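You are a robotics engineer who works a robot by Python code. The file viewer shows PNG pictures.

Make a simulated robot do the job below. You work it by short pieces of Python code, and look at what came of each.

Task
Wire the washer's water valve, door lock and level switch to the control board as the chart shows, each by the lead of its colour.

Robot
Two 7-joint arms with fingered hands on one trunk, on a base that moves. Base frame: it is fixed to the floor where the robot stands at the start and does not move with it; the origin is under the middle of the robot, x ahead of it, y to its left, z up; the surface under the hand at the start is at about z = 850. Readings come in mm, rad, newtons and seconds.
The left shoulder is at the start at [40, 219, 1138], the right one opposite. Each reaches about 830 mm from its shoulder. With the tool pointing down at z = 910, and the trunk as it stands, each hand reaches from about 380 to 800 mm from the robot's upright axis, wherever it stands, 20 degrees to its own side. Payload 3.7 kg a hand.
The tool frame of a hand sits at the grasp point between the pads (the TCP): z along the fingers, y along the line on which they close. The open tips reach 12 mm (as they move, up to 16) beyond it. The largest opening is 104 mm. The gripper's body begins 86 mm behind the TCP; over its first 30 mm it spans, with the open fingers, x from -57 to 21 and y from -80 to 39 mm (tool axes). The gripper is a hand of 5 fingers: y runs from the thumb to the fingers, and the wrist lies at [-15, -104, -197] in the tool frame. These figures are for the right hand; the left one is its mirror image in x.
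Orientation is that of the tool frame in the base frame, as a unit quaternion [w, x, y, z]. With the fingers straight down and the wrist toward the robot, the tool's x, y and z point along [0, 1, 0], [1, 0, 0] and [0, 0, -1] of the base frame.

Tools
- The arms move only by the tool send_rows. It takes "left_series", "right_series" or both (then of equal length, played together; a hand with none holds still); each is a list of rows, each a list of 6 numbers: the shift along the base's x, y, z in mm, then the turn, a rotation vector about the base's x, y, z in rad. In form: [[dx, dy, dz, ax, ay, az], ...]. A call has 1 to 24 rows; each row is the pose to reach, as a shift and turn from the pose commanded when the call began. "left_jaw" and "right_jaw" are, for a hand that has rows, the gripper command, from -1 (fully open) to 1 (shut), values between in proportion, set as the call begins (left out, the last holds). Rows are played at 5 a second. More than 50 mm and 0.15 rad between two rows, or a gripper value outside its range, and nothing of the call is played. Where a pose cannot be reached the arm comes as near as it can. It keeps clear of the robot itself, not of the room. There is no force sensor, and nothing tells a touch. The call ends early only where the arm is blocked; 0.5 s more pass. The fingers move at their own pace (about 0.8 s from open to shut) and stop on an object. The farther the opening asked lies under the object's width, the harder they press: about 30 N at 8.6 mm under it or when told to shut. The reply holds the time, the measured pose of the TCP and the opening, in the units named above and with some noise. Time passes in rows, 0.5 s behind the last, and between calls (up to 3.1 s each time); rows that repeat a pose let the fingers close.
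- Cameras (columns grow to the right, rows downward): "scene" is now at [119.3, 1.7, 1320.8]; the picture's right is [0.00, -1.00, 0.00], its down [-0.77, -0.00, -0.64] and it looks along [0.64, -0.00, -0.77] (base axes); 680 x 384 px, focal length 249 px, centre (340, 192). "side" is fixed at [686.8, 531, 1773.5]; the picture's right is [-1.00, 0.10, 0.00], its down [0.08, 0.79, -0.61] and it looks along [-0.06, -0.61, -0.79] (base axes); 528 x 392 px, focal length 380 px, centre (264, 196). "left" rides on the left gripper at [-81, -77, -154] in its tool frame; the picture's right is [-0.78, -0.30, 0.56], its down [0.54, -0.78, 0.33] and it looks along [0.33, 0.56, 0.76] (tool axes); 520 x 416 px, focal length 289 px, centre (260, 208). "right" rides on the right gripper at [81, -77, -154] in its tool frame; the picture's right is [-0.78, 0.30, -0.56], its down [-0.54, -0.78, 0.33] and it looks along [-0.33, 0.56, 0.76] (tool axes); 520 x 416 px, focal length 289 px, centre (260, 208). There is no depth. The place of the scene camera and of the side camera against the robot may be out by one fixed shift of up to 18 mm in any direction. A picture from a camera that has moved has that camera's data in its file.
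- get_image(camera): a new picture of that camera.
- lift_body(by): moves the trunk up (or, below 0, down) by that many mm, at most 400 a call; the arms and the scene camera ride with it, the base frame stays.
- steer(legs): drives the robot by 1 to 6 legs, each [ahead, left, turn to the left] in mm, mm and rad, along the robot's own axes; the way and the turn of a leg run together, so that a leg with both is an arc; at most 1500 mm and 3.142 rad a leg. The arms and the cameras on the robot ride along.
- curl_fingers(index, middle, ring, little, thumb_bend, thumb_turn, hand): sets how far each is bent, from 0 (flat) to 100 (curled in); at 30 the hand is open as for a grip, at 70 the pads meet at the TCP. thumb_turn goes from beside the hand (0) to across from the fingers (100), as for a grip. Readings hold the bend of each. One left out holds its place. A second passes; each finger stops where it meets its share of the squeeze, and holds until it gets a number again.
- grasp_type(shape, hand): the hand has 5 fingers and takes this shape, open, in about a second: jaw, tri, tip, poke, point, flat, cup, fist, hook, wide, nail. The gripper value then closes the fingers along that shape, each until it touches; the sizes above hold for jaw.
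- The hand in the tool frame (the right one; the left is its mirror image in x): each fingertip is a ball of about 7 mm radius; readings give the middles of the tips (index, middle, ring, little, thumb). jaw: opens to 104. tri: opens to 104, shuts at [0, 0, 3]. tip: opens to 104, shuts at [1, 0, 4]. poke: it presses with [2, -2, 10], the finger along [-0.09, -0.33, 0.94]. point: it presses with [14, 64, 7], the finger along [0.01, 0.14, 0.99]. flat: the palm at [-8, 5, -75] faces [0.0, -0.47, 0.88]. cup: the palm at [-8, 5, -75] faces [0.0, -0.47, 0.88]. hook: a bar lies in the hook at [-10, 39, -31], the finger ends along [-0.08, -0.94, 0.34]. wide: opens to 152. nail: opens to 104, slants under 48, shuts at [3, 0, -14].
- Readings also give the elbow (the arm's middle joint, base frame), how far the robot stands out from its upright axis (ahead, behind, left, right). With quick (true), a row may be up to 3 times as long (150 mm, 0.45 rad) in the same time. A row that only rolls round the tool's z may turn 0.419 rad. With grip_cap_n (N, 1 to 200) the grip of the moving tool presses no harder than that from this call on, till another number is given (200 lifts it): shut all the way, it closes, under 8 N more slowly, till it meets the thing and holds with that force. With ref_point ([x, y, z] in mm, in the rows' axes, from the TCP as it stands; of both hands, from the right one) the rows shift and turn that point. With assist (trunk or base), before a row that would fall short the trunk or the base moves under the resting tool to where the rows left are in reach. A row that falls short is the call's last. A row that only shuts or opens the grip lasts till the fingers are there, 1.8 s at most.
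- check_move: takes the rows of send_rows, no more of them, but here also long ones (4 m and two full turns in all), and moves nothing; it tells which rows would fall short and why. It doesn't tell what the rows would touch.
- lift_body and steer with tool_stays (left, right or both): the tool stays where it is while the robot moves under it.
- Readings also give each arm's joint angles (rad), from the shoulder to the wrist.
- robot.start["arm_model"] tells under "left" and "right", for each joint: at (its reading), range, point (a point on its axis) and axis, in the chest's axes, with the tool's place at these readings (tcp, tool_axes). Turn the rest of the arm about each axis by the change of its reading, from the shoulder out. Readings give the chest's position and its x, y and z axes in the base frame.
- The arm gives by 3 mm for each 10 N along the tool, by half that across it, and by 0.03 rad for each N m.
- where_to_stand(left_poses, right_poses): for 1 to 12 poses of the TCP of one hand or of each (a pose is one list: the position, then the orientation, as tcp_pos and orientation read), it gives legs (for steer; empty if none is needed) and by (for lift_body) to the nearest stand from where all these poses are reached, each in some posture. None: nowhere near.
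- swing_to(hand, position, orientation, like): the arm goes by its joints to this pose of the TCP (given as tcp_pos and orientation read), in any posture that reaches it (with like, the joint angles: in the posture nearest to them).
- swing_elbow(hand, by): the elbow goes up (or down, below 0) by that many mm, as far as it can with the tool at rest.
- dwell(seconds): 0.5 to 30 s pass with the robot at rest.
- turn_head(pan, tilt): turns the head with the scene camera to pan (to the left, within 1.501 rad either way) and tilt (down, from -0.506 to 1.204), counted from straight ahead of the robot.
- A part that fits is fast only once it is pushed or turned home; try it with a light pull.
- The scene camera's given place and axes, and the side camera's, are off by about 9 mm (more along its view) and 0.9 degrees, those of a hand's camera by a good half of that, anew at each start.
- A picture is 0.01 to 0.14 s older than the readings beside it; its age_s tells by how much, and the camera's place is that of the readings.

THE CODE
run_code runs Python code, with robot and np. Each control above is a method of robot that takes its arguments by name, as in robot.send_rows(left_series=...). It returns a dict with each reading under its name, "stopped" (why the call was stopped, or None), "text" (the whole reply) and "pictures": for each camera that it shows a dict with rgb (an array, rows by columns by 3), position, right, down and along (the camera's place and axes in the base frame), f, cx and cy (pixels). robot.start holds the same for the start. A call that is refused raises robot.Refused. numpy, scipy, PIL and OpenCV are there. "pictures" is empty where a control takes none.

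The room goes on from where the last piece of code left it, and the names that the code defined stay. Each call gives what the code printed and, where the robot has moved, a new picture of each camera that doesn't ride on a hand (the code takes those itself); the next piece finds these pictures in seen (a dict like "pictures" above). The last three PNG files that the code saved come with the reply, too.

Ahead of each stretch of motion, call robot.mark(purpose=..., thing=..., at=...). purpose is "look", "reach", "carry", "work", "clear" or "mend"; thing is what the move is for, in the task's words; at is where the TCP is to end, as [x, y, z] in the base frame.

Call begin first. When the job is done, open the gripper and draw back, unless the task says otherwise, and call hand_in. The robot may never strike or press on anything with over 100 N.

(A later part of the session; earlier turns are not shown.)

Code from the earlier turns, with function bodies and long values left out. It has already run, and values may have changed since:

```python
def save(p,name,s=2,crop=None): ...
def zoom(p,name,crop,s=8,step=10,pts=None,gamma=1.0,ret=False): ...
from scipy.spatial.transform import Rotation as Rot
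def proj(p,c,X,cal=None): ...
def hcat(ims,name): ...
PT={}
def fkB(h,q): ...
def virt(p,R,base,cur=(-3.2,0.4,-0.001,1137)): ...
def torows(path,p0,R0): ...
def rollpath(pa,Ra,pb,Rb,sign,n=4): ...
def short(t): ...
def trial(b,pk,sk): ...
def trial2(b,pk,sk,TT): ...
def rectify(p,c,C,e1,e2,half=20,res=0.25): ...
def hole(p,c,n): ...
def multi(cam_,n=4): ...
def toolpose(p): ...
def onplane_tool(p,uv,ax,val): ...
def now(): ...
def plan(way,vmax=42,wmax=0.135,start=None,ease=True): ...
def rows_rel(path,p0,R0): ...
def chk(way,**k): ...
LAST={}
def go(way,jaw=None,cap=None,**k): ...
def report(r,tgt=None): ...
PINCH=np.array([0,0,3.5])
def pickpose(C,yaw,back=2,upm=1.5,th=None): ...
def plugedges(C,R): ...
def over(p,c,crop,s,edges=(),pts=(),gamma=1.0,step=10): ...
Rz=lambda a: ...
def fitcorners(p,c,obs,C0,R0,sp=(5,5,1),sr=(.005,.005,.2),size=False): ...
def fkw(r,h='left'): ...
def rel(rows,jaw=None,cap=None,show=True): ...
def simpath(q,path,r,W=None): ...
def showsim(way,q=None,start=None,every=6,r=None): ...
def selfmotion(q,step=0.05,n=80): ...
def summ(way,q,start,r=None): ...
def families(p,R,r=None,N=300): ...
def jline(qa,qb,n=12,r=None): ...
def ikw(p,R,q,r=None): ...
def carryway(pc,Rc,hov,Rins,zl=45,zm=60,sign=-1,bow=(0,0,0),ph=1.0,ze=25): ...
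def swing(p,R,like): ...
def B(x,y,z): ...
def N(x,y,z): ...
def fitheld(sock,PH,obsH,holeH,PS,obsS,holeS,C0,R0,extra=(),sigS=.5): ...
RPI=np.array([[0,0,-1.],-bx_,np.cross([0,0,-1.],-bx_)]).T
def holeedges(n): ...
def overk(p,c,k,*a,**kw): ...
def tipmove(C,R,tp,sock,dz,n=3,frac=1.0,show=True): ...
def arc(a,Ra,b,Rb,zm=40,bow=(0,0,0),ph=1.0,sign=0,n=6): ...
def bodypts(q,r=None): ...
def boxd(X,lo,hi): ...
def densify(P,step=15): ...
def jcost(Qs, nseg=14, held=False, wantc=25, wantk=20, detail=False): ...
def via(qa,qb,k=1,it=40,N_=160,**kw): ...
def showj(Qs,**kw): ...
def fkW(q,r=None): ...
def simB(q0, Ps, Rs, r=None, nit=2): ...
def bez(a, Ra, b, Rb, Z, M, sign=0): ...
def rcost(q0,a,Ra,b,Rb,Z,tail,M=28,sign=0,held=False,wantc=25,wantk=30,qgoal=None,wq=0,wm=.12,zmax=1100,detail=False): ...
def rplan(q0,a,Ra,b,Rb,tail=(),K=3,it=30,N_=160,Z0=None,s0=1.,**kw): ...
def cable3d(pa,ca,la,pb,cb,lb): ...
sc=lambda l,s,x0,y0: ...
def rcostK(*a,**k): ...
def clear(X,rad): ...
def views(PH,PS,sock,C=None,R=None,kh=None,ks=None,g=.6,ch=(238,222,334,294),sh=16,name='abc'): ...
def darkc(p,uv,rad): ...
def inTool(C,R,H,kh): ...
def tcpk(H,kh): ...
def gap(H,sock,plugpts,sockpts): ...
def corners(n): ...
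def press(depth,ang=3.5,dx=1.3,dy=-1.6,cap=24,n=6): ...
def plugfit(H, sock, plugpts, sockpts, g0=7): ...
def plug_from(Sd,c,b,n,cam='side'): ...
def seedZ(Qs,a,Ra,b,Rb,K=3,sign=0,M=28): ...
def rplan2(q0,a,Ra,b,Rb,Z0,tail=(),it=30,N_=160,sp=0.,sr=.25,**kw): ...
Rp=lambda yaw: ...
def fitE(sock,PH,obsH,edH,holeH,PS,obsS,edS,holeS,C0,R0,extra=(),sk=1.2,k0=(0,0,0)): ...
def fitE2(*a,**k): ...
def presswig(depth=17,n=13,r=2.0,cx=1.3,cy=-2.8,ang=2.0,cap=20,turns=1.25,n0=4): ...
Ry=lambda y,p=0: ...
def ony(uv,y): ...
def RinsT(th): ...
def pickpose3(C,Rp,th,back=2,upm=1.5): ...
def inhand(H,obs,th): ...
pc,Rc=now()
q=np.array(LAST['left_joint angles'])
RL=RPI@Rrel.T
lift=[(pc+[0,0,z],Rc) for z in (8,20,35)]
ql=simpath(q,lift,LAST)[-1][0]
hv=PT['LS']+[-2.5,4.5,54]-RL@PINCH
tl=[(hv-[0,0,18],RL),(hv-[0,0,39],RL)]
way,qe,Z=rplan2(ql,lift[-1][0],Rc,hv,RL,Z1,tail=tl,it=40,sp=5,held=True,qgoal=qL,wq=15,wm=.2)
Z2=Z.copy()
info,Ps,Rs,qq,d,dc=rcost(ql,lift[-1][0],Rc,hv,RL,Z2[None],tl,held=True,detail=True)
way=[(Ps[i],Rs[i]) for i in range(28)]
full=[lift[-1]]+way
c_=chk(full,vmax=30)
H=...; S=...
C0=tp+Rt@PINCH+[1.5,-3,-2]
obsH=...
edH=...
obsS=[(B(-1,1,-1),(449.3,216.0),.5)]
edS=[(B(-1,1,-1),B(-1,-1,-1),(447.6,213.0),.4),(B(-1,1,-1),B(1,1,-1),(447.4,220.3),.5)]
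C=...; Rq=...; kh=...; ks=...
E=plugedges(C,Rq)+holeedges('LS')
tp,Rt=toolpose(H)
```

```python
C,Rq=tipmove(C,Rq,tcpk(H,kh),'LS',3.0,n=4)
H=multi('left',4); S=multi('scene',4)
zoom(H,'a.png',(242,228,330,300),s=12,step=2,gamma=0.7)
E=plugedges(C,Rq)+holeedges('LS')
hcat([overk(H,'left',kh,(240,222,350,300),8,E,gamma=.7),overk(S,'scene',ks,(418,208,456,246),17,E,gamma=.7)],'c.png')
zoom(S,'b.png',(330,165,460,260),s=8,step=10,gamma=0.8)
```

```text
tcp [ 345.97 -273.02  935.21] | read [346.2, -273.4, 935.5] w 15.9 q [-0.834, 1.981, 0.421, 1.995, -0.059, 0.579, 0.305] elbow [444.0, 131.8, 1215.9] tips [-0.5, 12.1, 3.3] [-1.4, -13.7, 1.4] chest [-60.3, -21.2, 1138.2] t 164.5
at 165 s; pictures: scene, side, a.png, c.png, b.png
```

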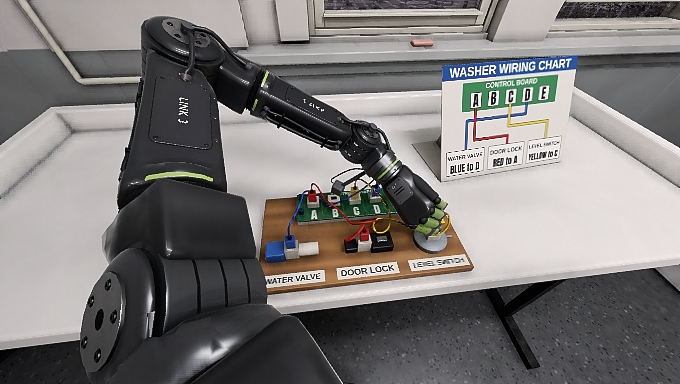

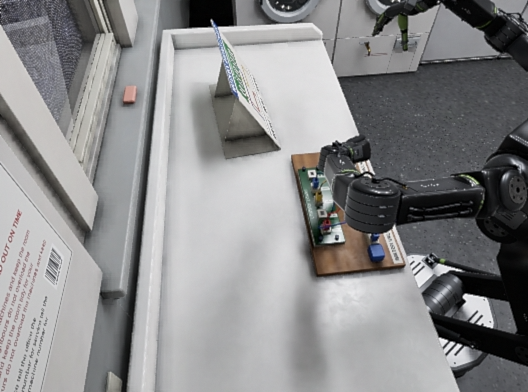

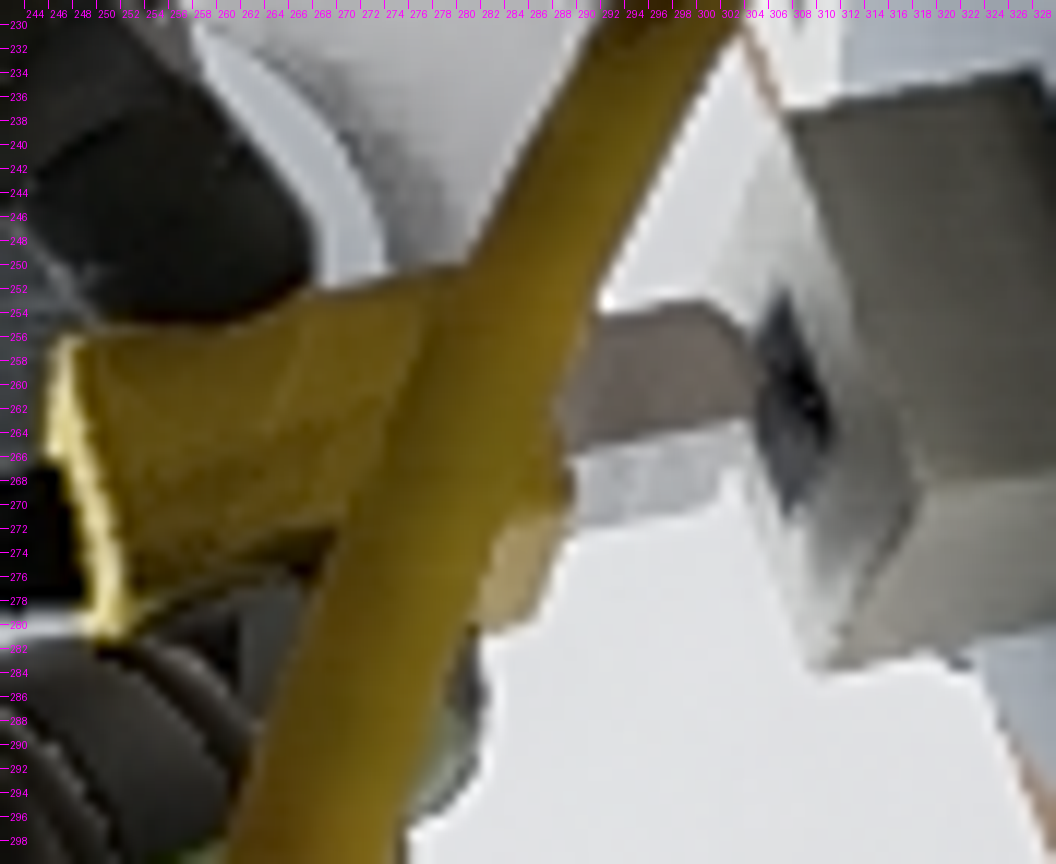

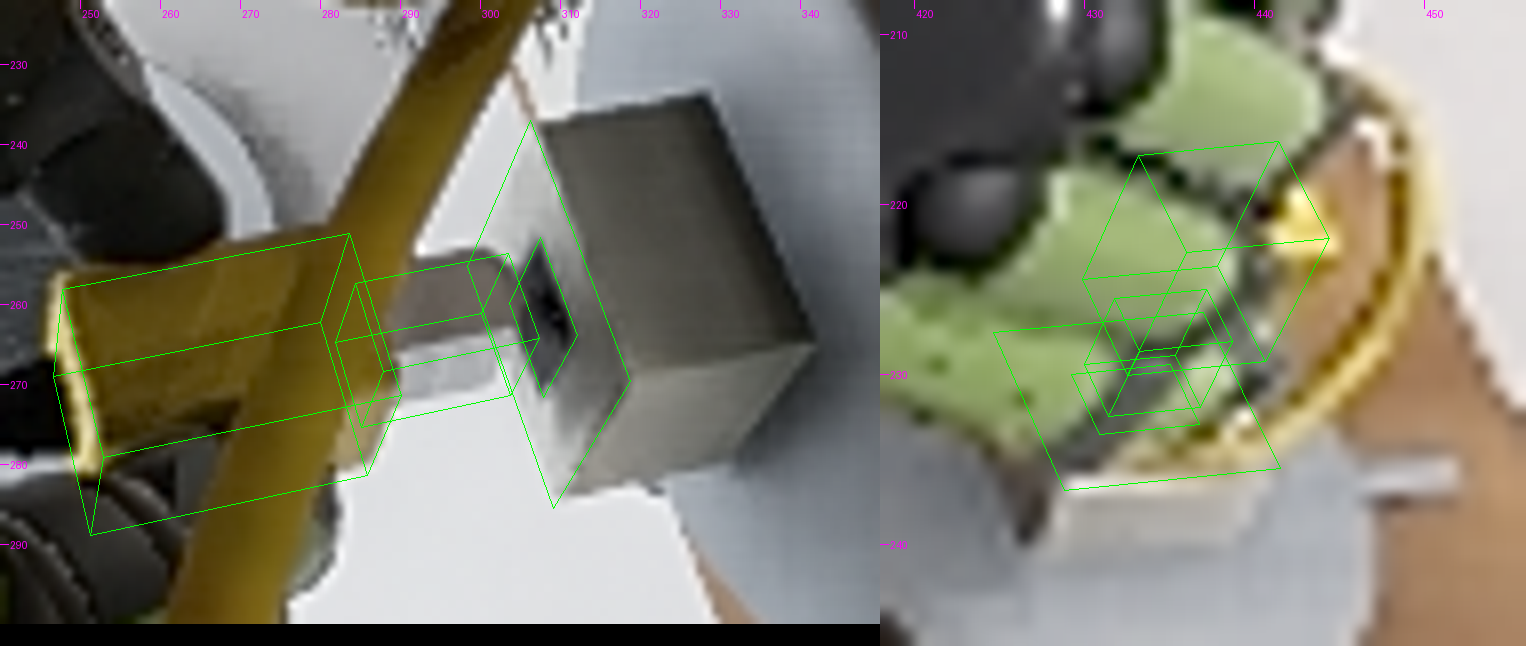

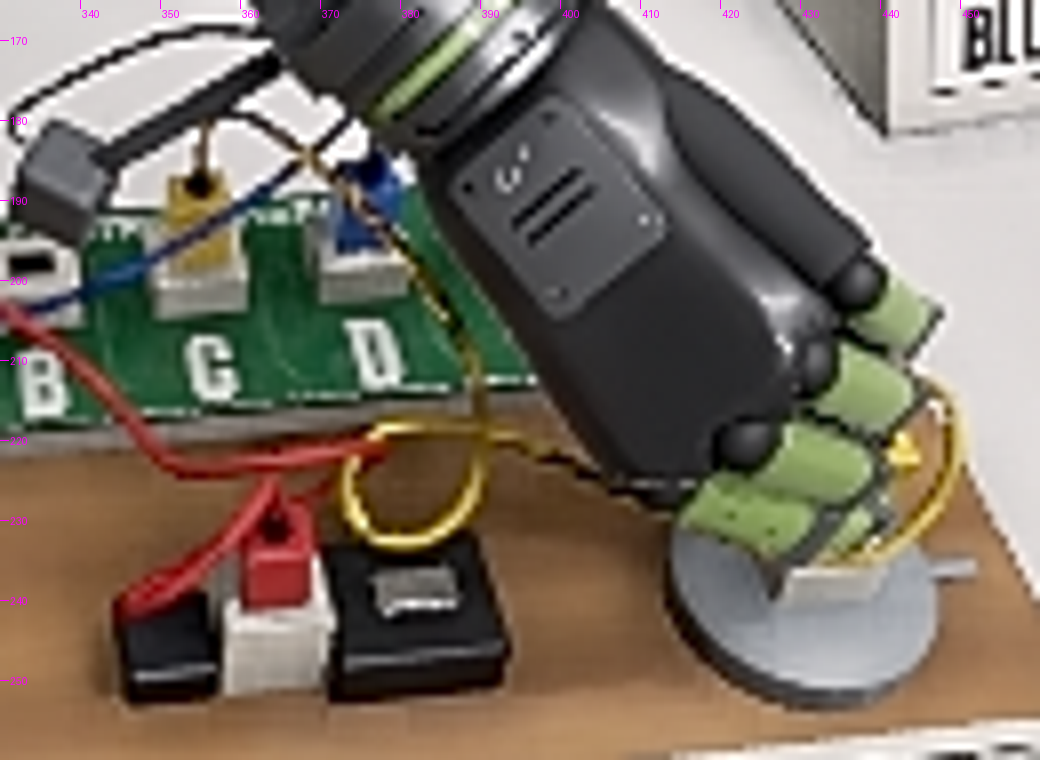

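```python
rel([[0.7,0,-2.0],[0.8,-0.1,-5],[0.8,-0.2,-8],[0.8,-0.3,-10]])
H=multi('left',3); S=multi('scene',3)
zoom(H,'a.png',(242,228,330,300),s=12,step=5,gamma=0.7)
zoom(S,'b.png',(330,165,460,260),s=8,step=10,gamma=0.8)
```

```text
tcp [ 345.66 -273.14  928.31] | read [346.7, -274.0, 928.2] w 15.8 q [-0.876, 1.981, 0.44, 1.984, -0.049, 0.574, 0.276] elbow [448.8, 130.7, 1209.9] tips [-0.5, 12.1, 3.3] [1.3, -13.4, 1.8] chest [-58.6, -19.4, 1137.8] t 165.6
at 166 s; pictures: scene, side, a.png, b.png
```

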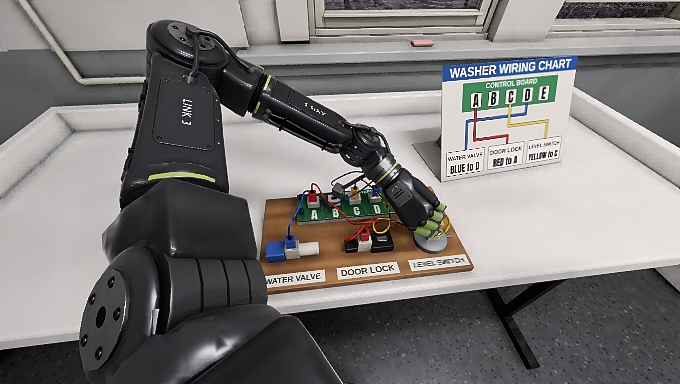

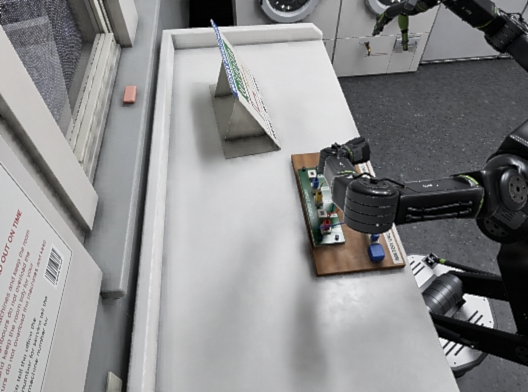

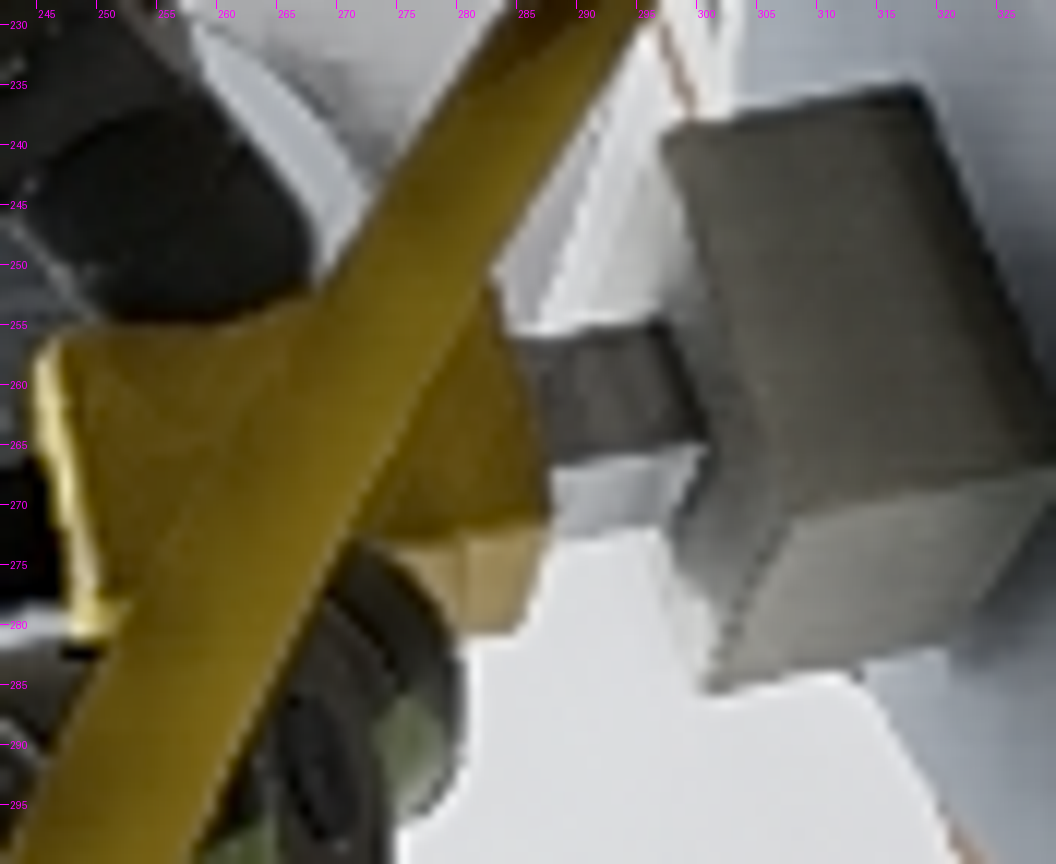

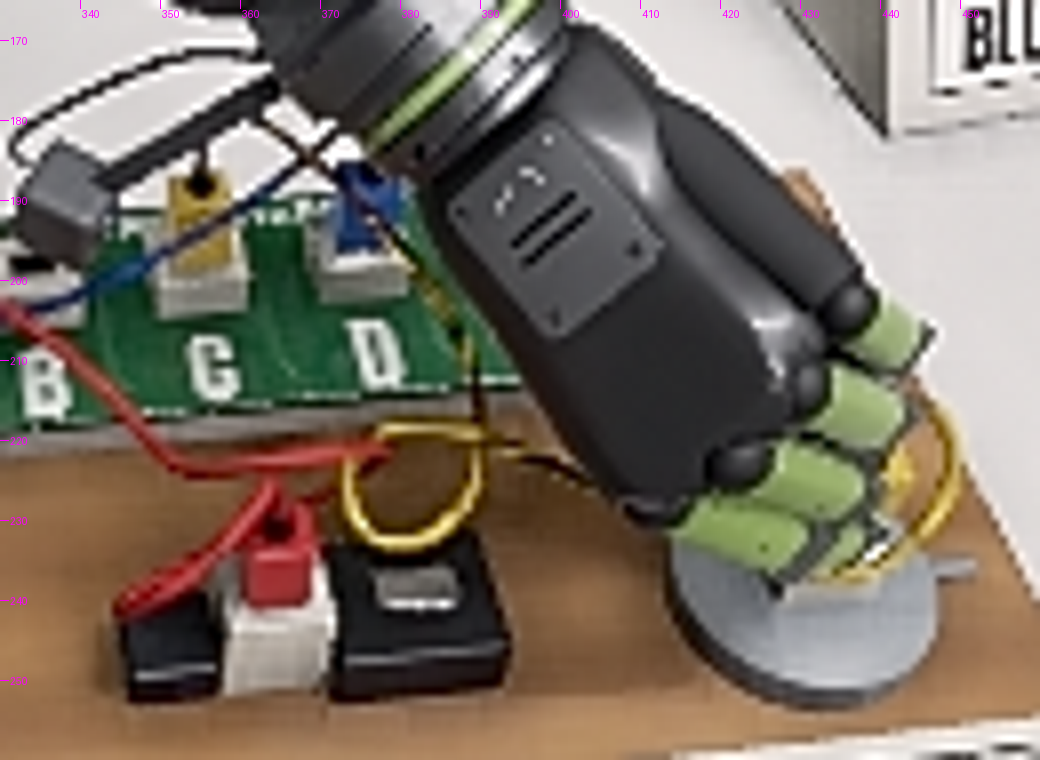

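```python
gap(H,'LS',[(B(1,-1,1),(288.3,270.8)),(B(-1,1,1),(246.5,256.3))],[((-1,1),(297,239)),((1,1),(308.3,271))])
robot.mark(purpose='work',thing='yellow lead plug into the level switch',at=[347.,-274.,917.])
presswig(depth=17.5,n=14,n0=4,cy=-3.0)
H=multi('left',3); S=multi('scene',3)
zoom(H,'a.png',(236,228,324,300),s=12,step=5,gamma=0.7)
zoom(S,'b.png',(330,165,460,260),s=8,step=10,gamma=0.8)
```

```text
LS gap 10.92 [-1.48 -2.03  0.99 10.92 -0.5   0.22] [ 0.41 -1.47 -0.25  2.36 -0.84 -1.41  0.62  0.46  0.01 -0.17 -0.75 -1.25  0.55]
tcp [ 347.92 -273.8   918.2 ] | read [347.7, -272.8, 918.6] w 13.7 q [-0.974, 1.974, 0.499, 1.943, 0.003, 0.602, 0.218] elbow [450.6, 125.1, 1196.6] tips [-0.5, 12.1, 3.3] [4.2, -12.3, 0.8] chest [-61.1, -18.7, 1138.2] t 168.7
at 169 s; pictures: scene, side, a.png, b.png
```

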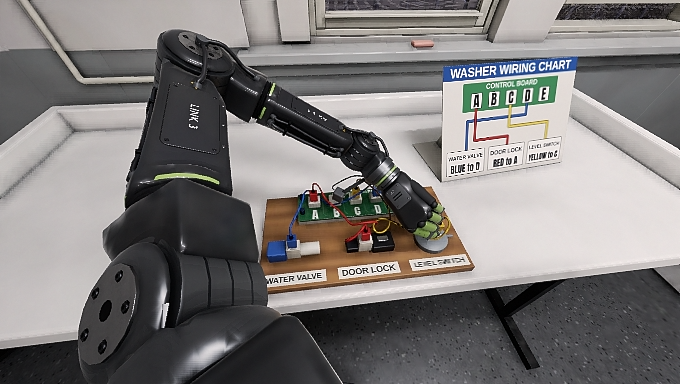

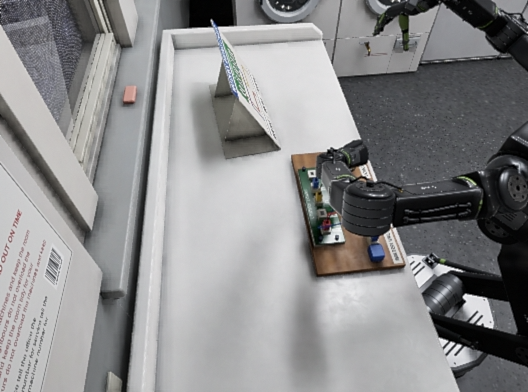

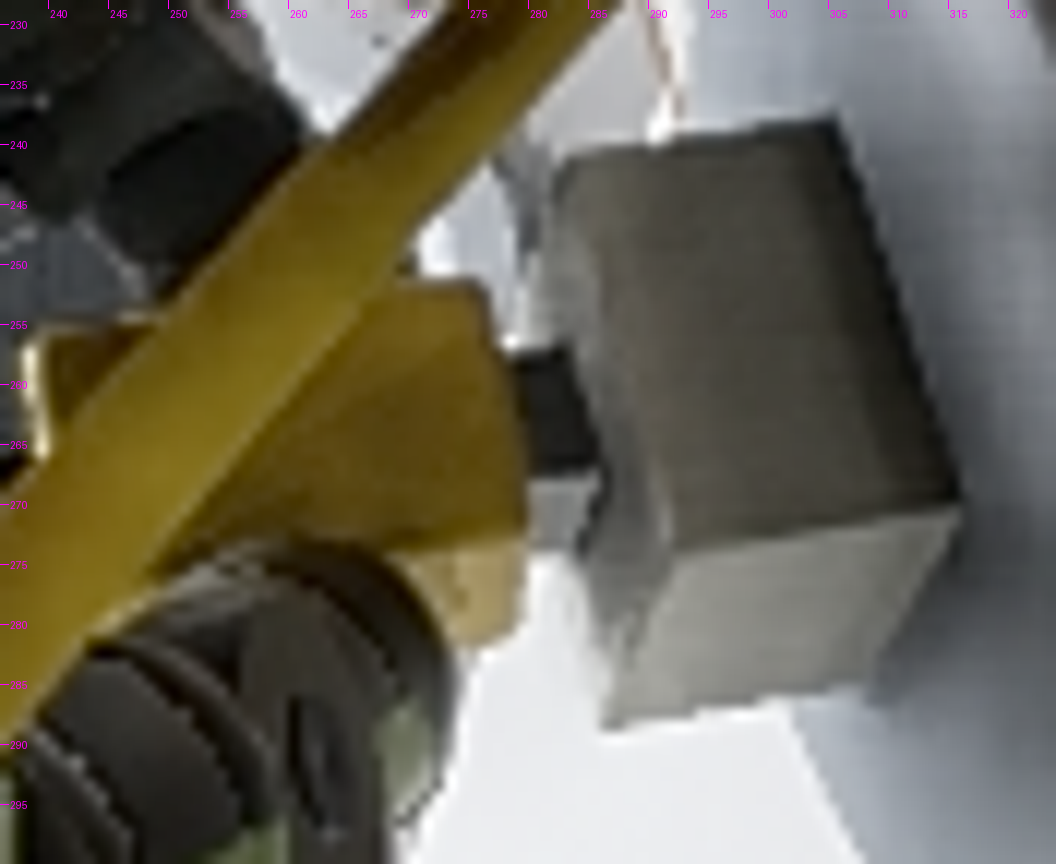

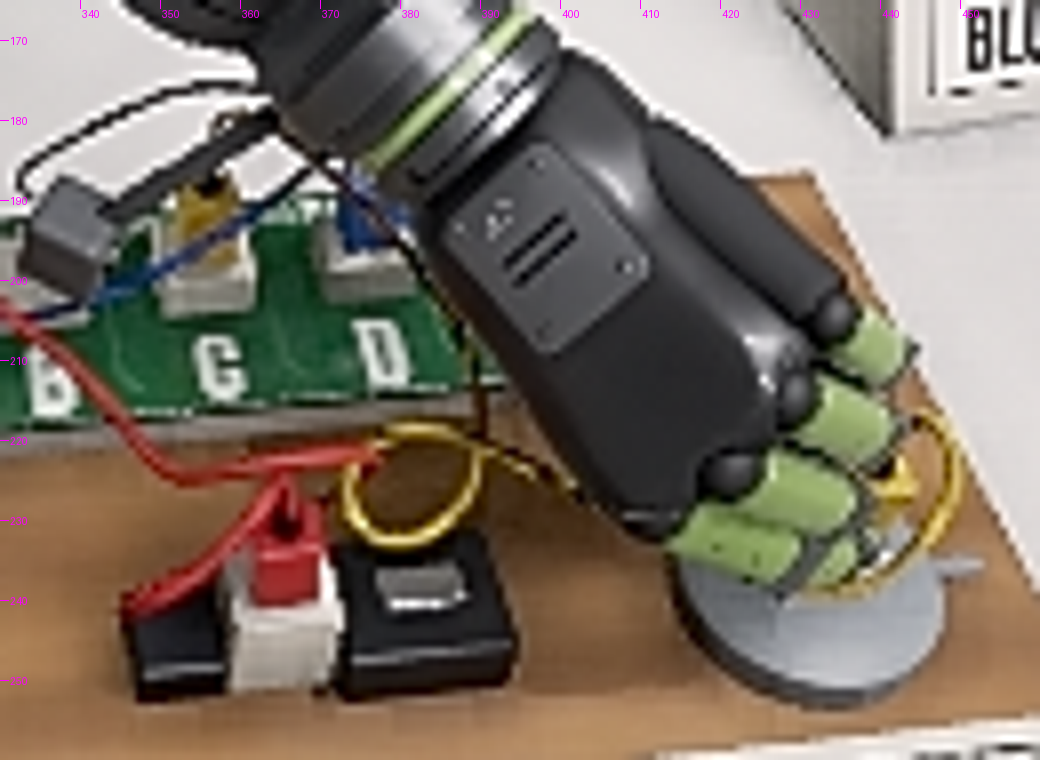

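```python
gap(H,'LS',[(B(1,-1,1),(280.3,272.3)),(B(1,1,1),(276.7,251.5))],[((-1,1),(282.5,241)),((1,1),(292.3,274))])
q=np.array(LAST['left_joint angles']); pc,Rc=now()
for th in (50,56,62):
    Rn=RinsT(th); pn=np.array([346.9,-279.4,924.3])-Rn@PINCH
    print(th,pn,summ([(pn,Rn),(pn-[0,0,18],Rn)],q,(pc,Rc)))
```

```text
LS gap 5.24 [-1.46 -3.5   1.53  5.24  0.07 -0.02] [ 2.03 -0.64 -2.14  0.55  0.47 -0.91 -0.42  0.84  0.02 -0.9  -0.49  0.17 -0.06]
50 [ 346.84 -277.15  926.98] ('ok', 'minm 0.24 endm 0.26 dq 0.07', 'minelb 1218', 'q', array([-0.89,  2.18,  0.4 ,  1.9 , -0.05,  0.62,  0.4 ]), 'elb', array([ 442.,   78., 1242.]))
56 [ 346.84 -277.44  927.2 ] ('ok', 'minm 0.23 endm 0.28 dq 0.07', 'minelb 1215', 'q', array([-0.87,  2.27,  0.37,  1.86, -0.04,  0.67,  0.5 ]), 'elb', array([ 435.,   55., 1261.]))
62 [ 346.84 -277.76  927.39] ('ok', 'minm 0.20 endm 0.20 dq 0.08', 'minelb 1216', 'q', array([-0.86,  2.37,  0.35,  1.81, -0.03,  0.73,  0.59]), 'elb', array([ 426.,   31., 1275.]))
at 169 s; pictures: none, as the robot has not moved
```

```python
robot.mark(purpose='mend',thing='pinch on the yellow lead plug at the level switch',at=[346.8,-277.4,927.2])
rel([[-0.3,1.0,4,0,-0.012,0],[-0.7,2.2,8,0,-0.026,0],[-0.9,3.0,10.6,0,-0.035,0]],jaw=1,cap=10)
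pc,Rc=now(); Rn=RinsT(56); pn=np.array([346.9,-279.4,924.5])-Rn@PINCH
rv=Rot.from_matrix(Rn@Rc.T).as_rotvec(); d=pn-pc; print(d,np.degrees(rv))
rows=[list(d*t)+list(rv*t) for t in (0.03,0.35,0.72,1.0)]
rel(rows,jaw=0.54)
H=multi('left',3); S=multi('scene',3)
zoom(H,'a.png',(225,220,335,310),s=10,step=5,gamma=0.7)
zoom(S,'b.png',(330,165,460,260),s=8,step=10,gamma=0.8)
```

```text
tcp [ 347.44 -272.83  919.85] | read [348.1, -273.9, 921.2] w 12.1 q [-0.902, 1.981, 0.449, 1.981, -0.04, 0.565, 0.257] elbow [451.9, 125.1, 1207.3] tips [-2.0, 11.8, 4.0] [2.3, -13.2, 2.3] chest [-60.0, -20.4, 1138.7] t 169.7
[-0.6  -4.61  7.55] [16.12 -2.66 -2.48]
tcp [ 346.82 -276.95  926.9 ] | read [348.3, -276.8, 927.5] w 26.7 q [-0.785, 2.276, 0.339, 1.89, -0.04, 0.681, 0.531] elbow [432.0, 62.3, 1273.6] tips [-0.8, 21.1, 4.2] [0.3, -19.6, 2.9] chest [-59.6, -21.6, 1138.2] t 170.9
at 171 s; pictures: scene, side, a.png, b.png
```

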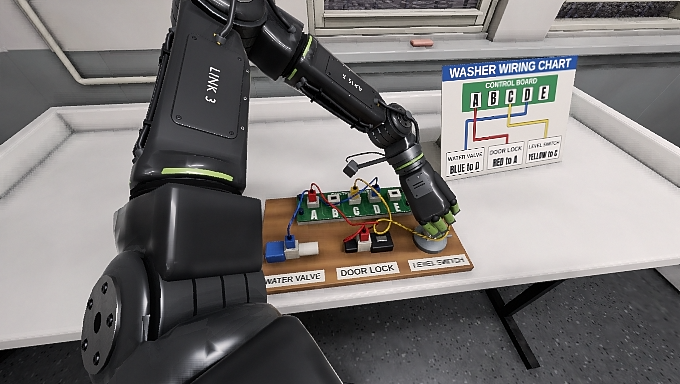

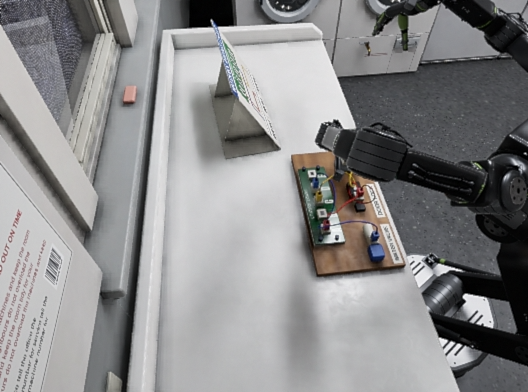

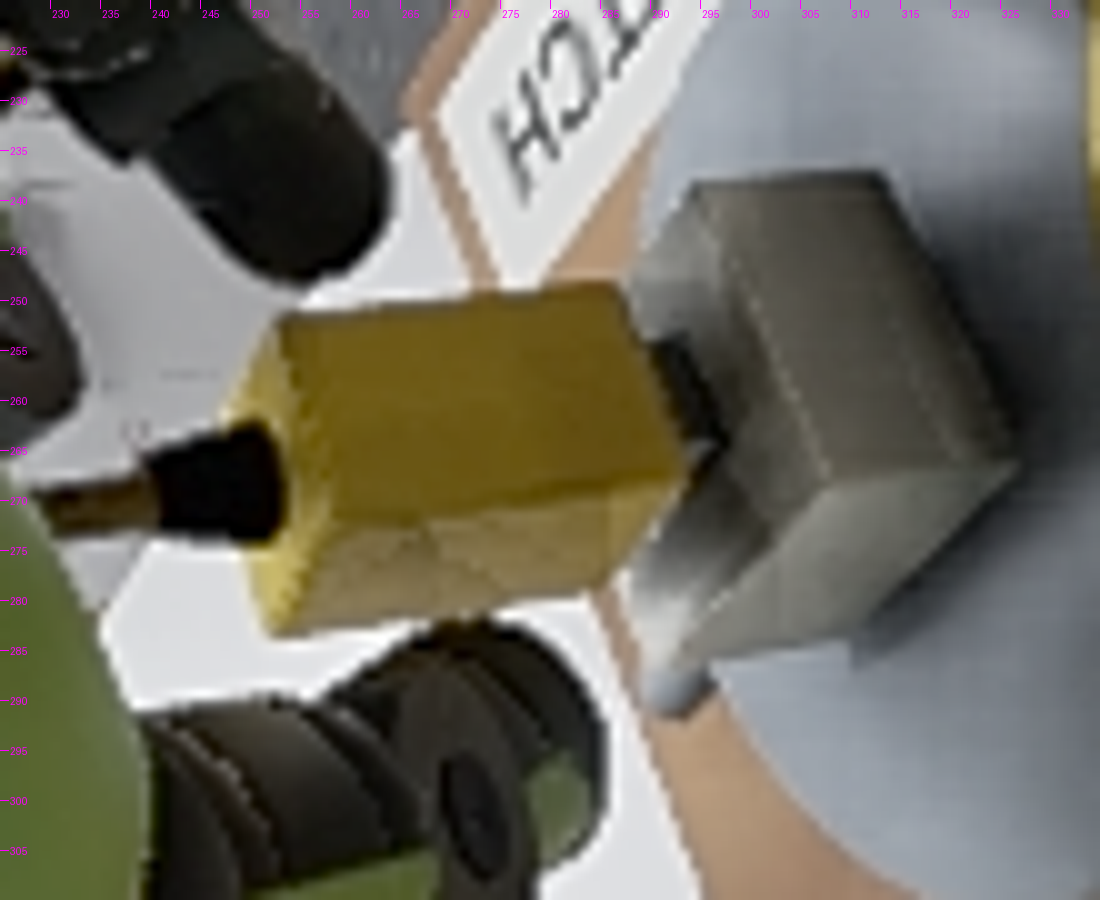

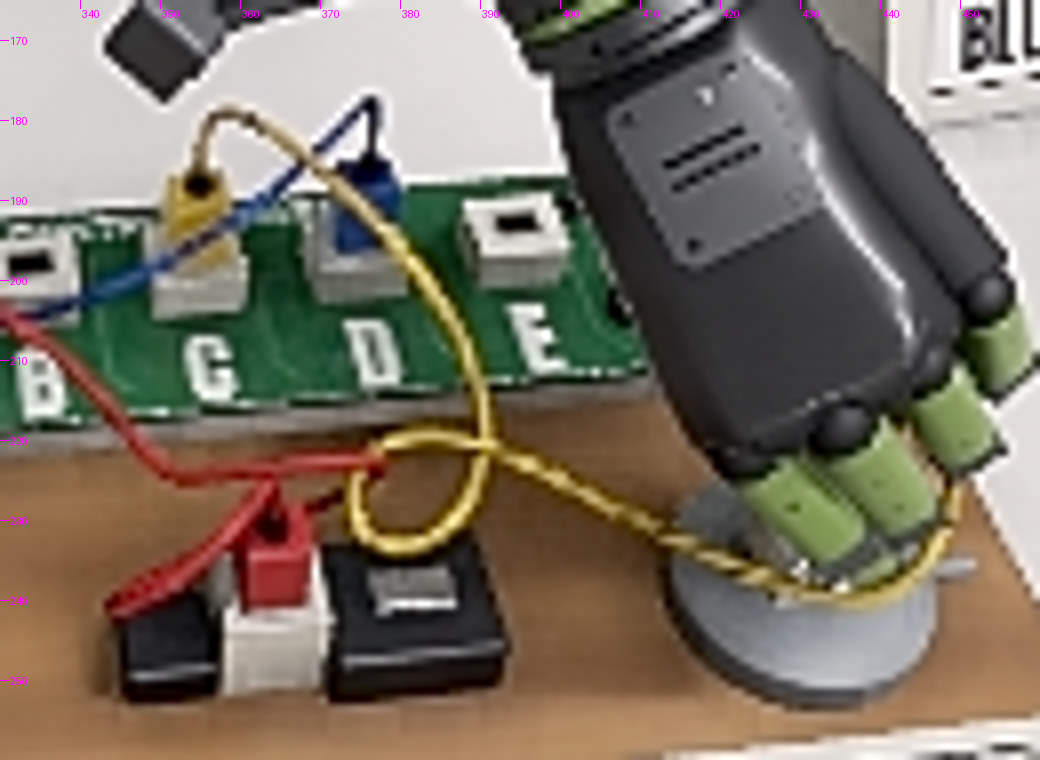

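```python
robot.mark(purpose='work',thing='yellow lead plug into the level switch',at=[346.5,-277.,919.])
rel([[-0.8,0,0],[-1.2,0,0],[-1.2,0,0]],jaw=1,cap=20)
presswig(depth=16.5,n=14,n0=4,r=2.3,cx=1.4,cy=-2.4,ang=0.8)
H=multi('left',3); S=multi('scene',3)
zoom(H,'a.png',(235,225,325,300),s=12,step=5,gamma=0.7)
zoom(S,'b.png',(330,165,460,260),s=8,step=10,gamma=0.8)
```

```text
tcp [ 345.95 -277.13  925.37] | read [346.0, -277.3, 927.4] w 9.6 q [-0.785, 2.278, 0.339, 1.895, -0.038, 0.675, 0.532] elbow [432.0, 62.3, 1273.6] tips [-0.5, 11.4, 4.0] [0.5, -13.7, 2.9] chest [-59.3, -21.3, 1138.2] t 172.8
tcp [ 345.77 -277.18  922.6 ] | read [345.7, -278.3, 922.4] w 10.9 q [-0.824, 2.264, 0.361, 1.878, -0.03, 0.677, 0.506] elbow [434.6, 60.0, 1265.4] tips [-0.5, 10.2, 3.0] [2.5, -14.1, 1.7] chest [-62.2, -18.6, 1139.1] t 175.9
at 176 s; pictures: scene, side, a.png, b.png
```

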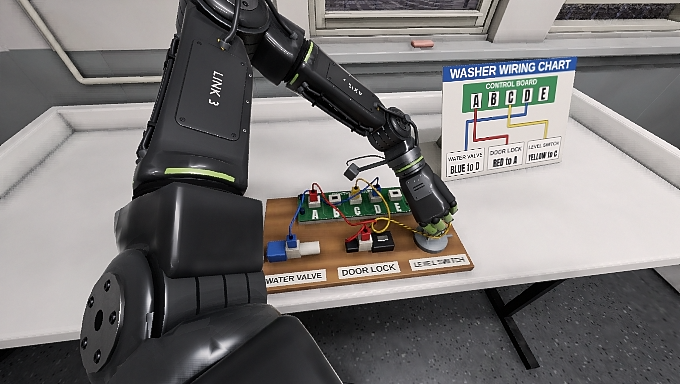

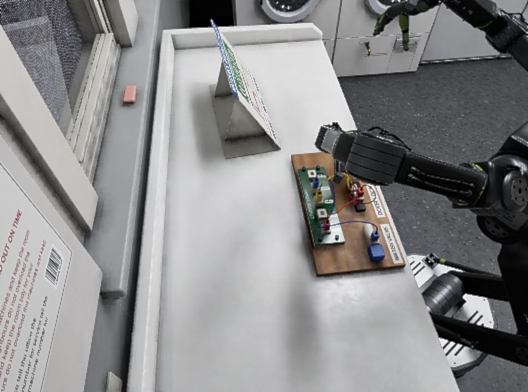

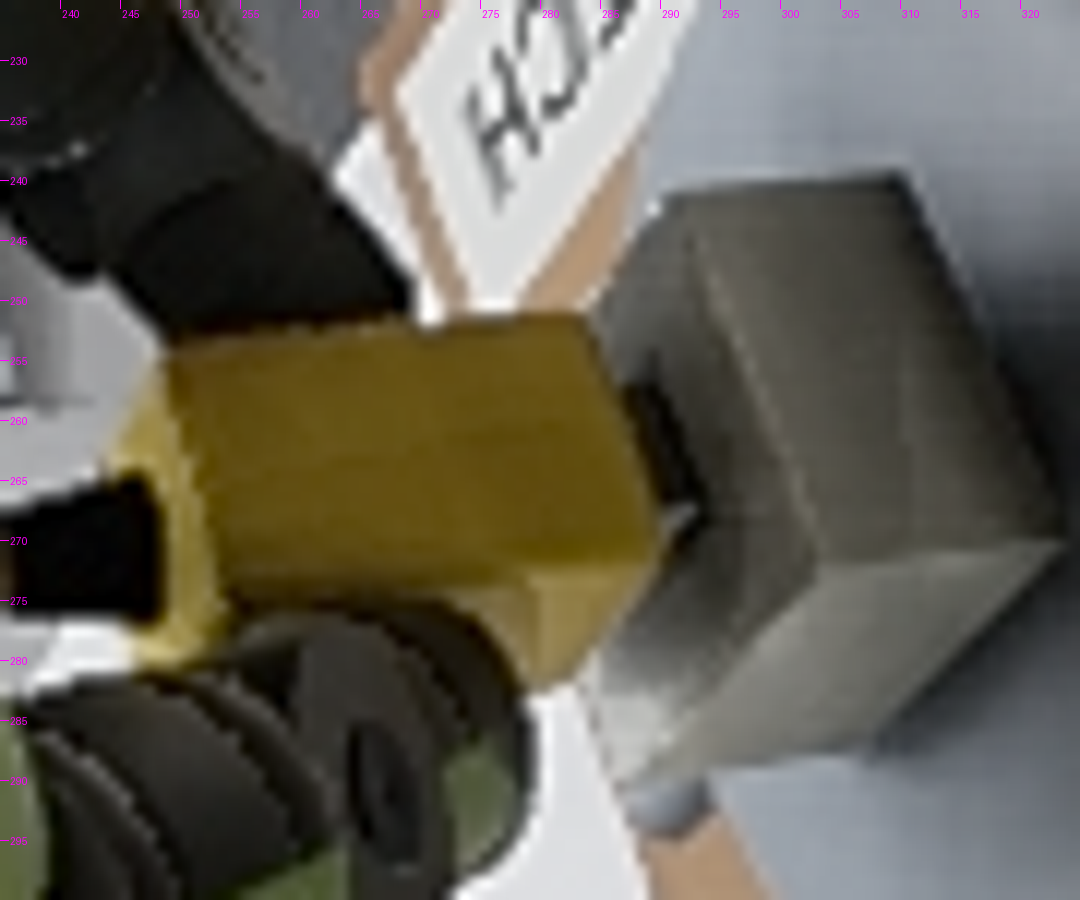

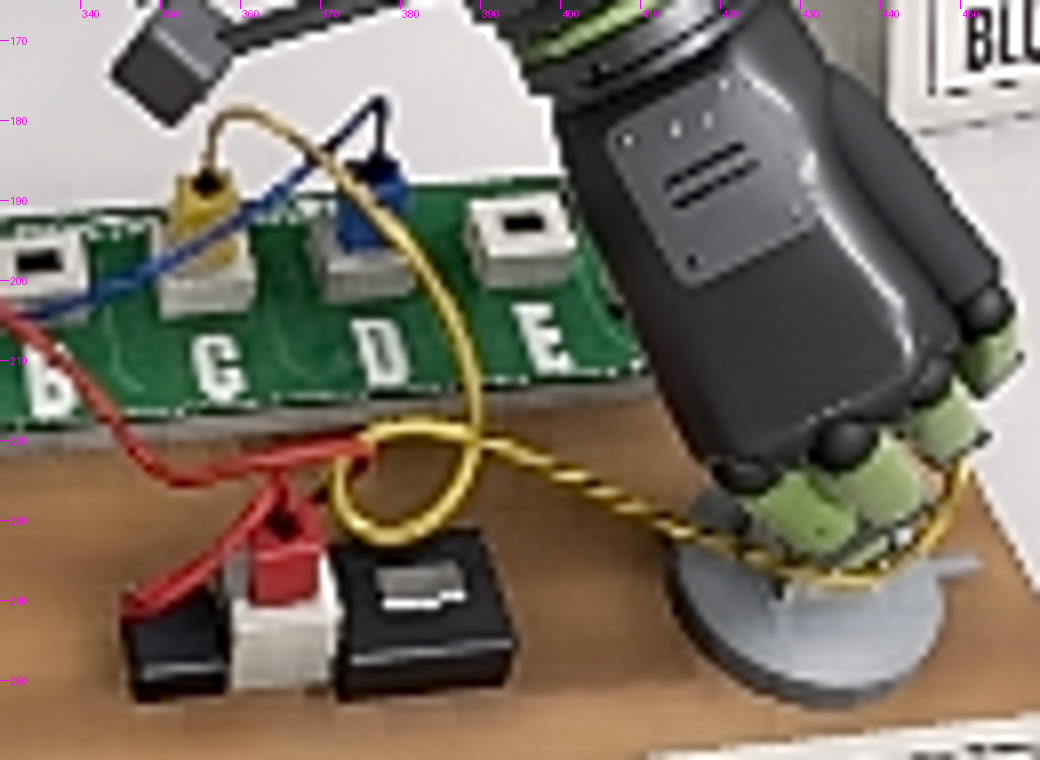

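```python
x1=plugfit(H,'LS',[((-1,1,0),(283.5,250.8)),((1,1,0),(290.6,271)),((-1,1,1),(248.5,253.8)),((1,1,1),(254.2,276.0)),((1,-1,0),(282,282.5))],[((-1,1),(290.8,240.8)),((1,1),(303.3,271.8)),((1,-1),(286,291))])
zoom(H,'a.png',(240,234,326,296),s=13,step=2,gamma=0.5)
print(now(),LAST['left_fingertips'],LAST['chest position'])
```

```text
LS gap 4.89 xy [0.38 0.82] tilt [ 4.42 -2.11 -1.25] sd [0.86 0.62 0.98] cam [-1.47 -2.33  2.56] res [ 0.21  0.08 -0.22 -0.16  0.26  0.67 -0.07 -0.42 -0.22 -0.14 -0.52 -0.63  0.2   0.38  0.36  0.2 ]
(array([ 345.77, -277.18,  922.6 ]), array([[ 0.02, -1.  ,  0.01],
       [-0.82, -0.02, -0.57],
       [ 0.57,  0.01, -0.82]])) [[-0.5, 10.2, 3.0], [8.7, -3.6, -58.5], [24.7, -5.3, -65.3], [37.7, -4.5, -70.4], [2.5, -14.1, 1.7]] [-62.2, -18.6, 1139.1]
at 176 s; pictures: a.png
```

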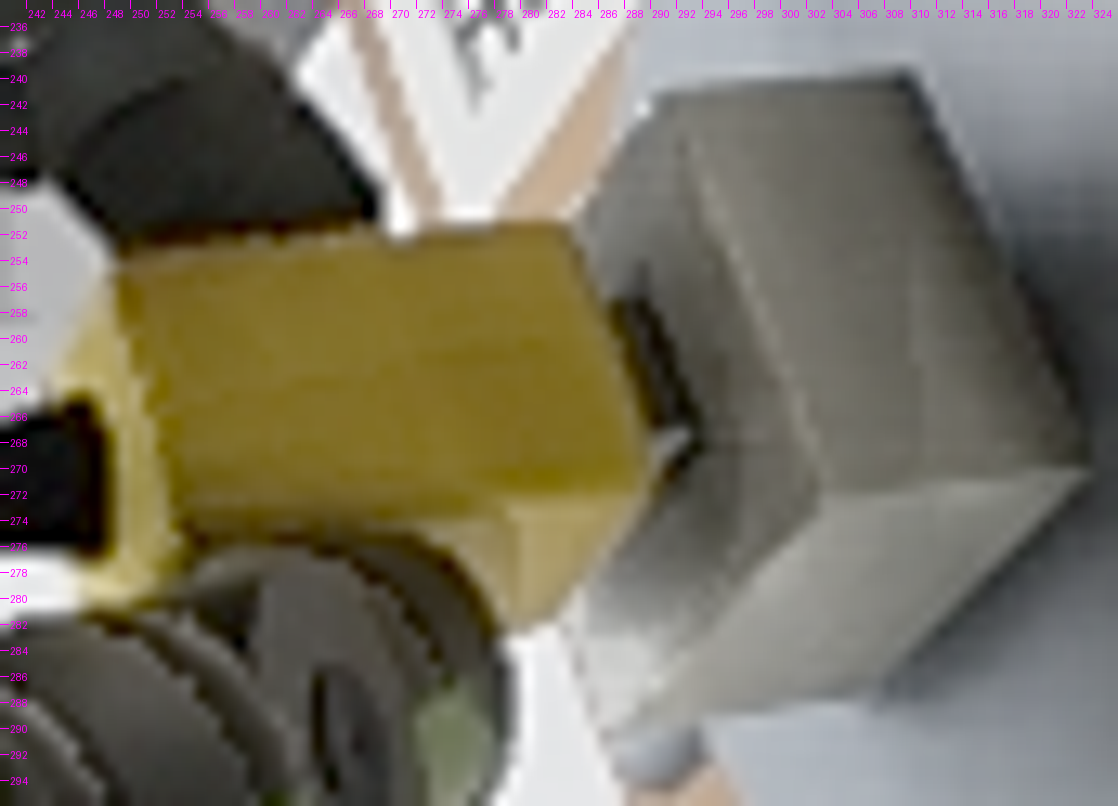

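```python
xy=[(0.5,1.1),(1.0,2.3),(1.8,3.3),(2.9,3.1),(3.0,1.9),(2.0,1.4),(1.1,2.6),(1.8,3.6),(2.0,2.6)]
rows=[[x,y,-0.42*(i+1),0,np.radians(1.0*x),0] for i,(x,y) in enumerate(xy)]
rel(rows,jaw=1,cap=20)
H=multi('left',4)
zoom(H,'a.png',(240,234,326,296),s=13,step=2,gamma=0.5)
```

```text
tcp [ 347.43 -275.78  917.55] | read [348.4, -276.0, 918.8] w 10.8 q [-0.853, 2.244, 0.375, 1.854, -0.017, 0.712, 0.489] elbow [436.0, 62.6, 1257.7] tips [-1.1, 11.1, 4.4] [2.8, -13.9, 1.7] chest [-62.0, -19.0, 1139.0] t 177.8
at 178 s; pictures: scene, side, a.png
```

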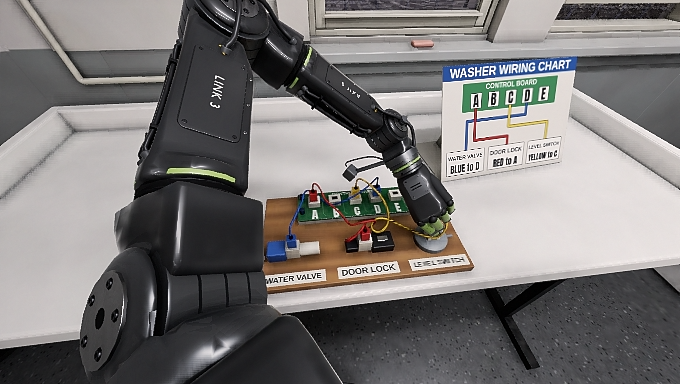

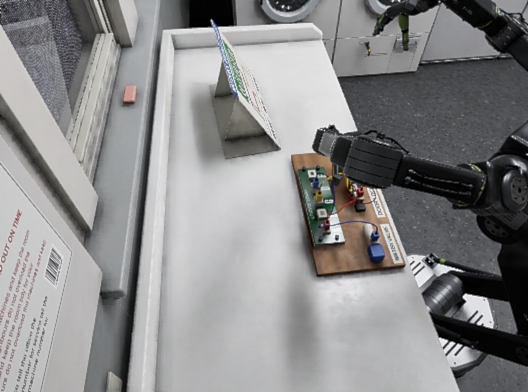

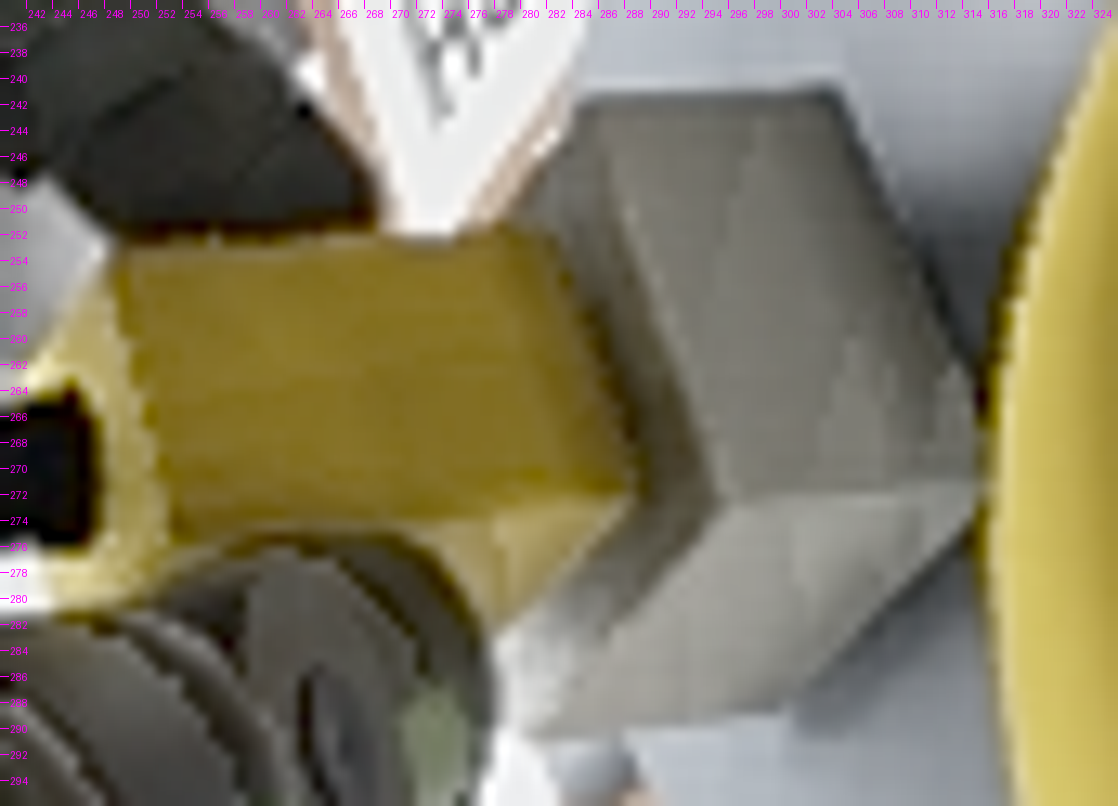

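```python
gap(H,'LS',[(B(1,1,1),(282.3,251.4)),(B(1,-1,1),(289.2,272.0))],[((-1,1),(284.6,241.2)),((1,1),(295.6,272.7))])
rel([[-0.4,0.3,4,0,-0.012,0],[-0.8,0.6,8,0,-0.024,0],[-1.2,0.9,11.5,0,-0.035,0],[-1.3,1.0,14.8,0,-0.035,0],[-1.3,1.0,14.8,0,-0.035,0]],jaw=1,cap=10)
H=multi('left',4)
zoom(H,'a.png',(240,234,326,296),s=13,step=2,gamma=0.5)
save(H,'b.png',2)
```

```text
LS gap 0.96 [-2.34 -2.76  2.44  0.96  0.46 -0.15] [ 0.08  1.09 -0.19 -1.78 -0.85 -0.54  0.83  1.15 -0.42 -0.53 -0.03  1.15 -0.38]
tcp [ 345.81 -276.1   921.97] | read [346.7, -276.0, 923.9] w 9.1 q [-0.806, 2.269, 0.347, 1.885, -0.035, 0.686, 0.518] elbow [433.3, 60.7, 1268.3] tips [-1.7, 10.8, 4.2] [0.4, -15.7, 2.4] chest [-58.8, -21.4, 1138.0] t 178.9
at 179 s; pictures: scene, side, a.png, b.png
```

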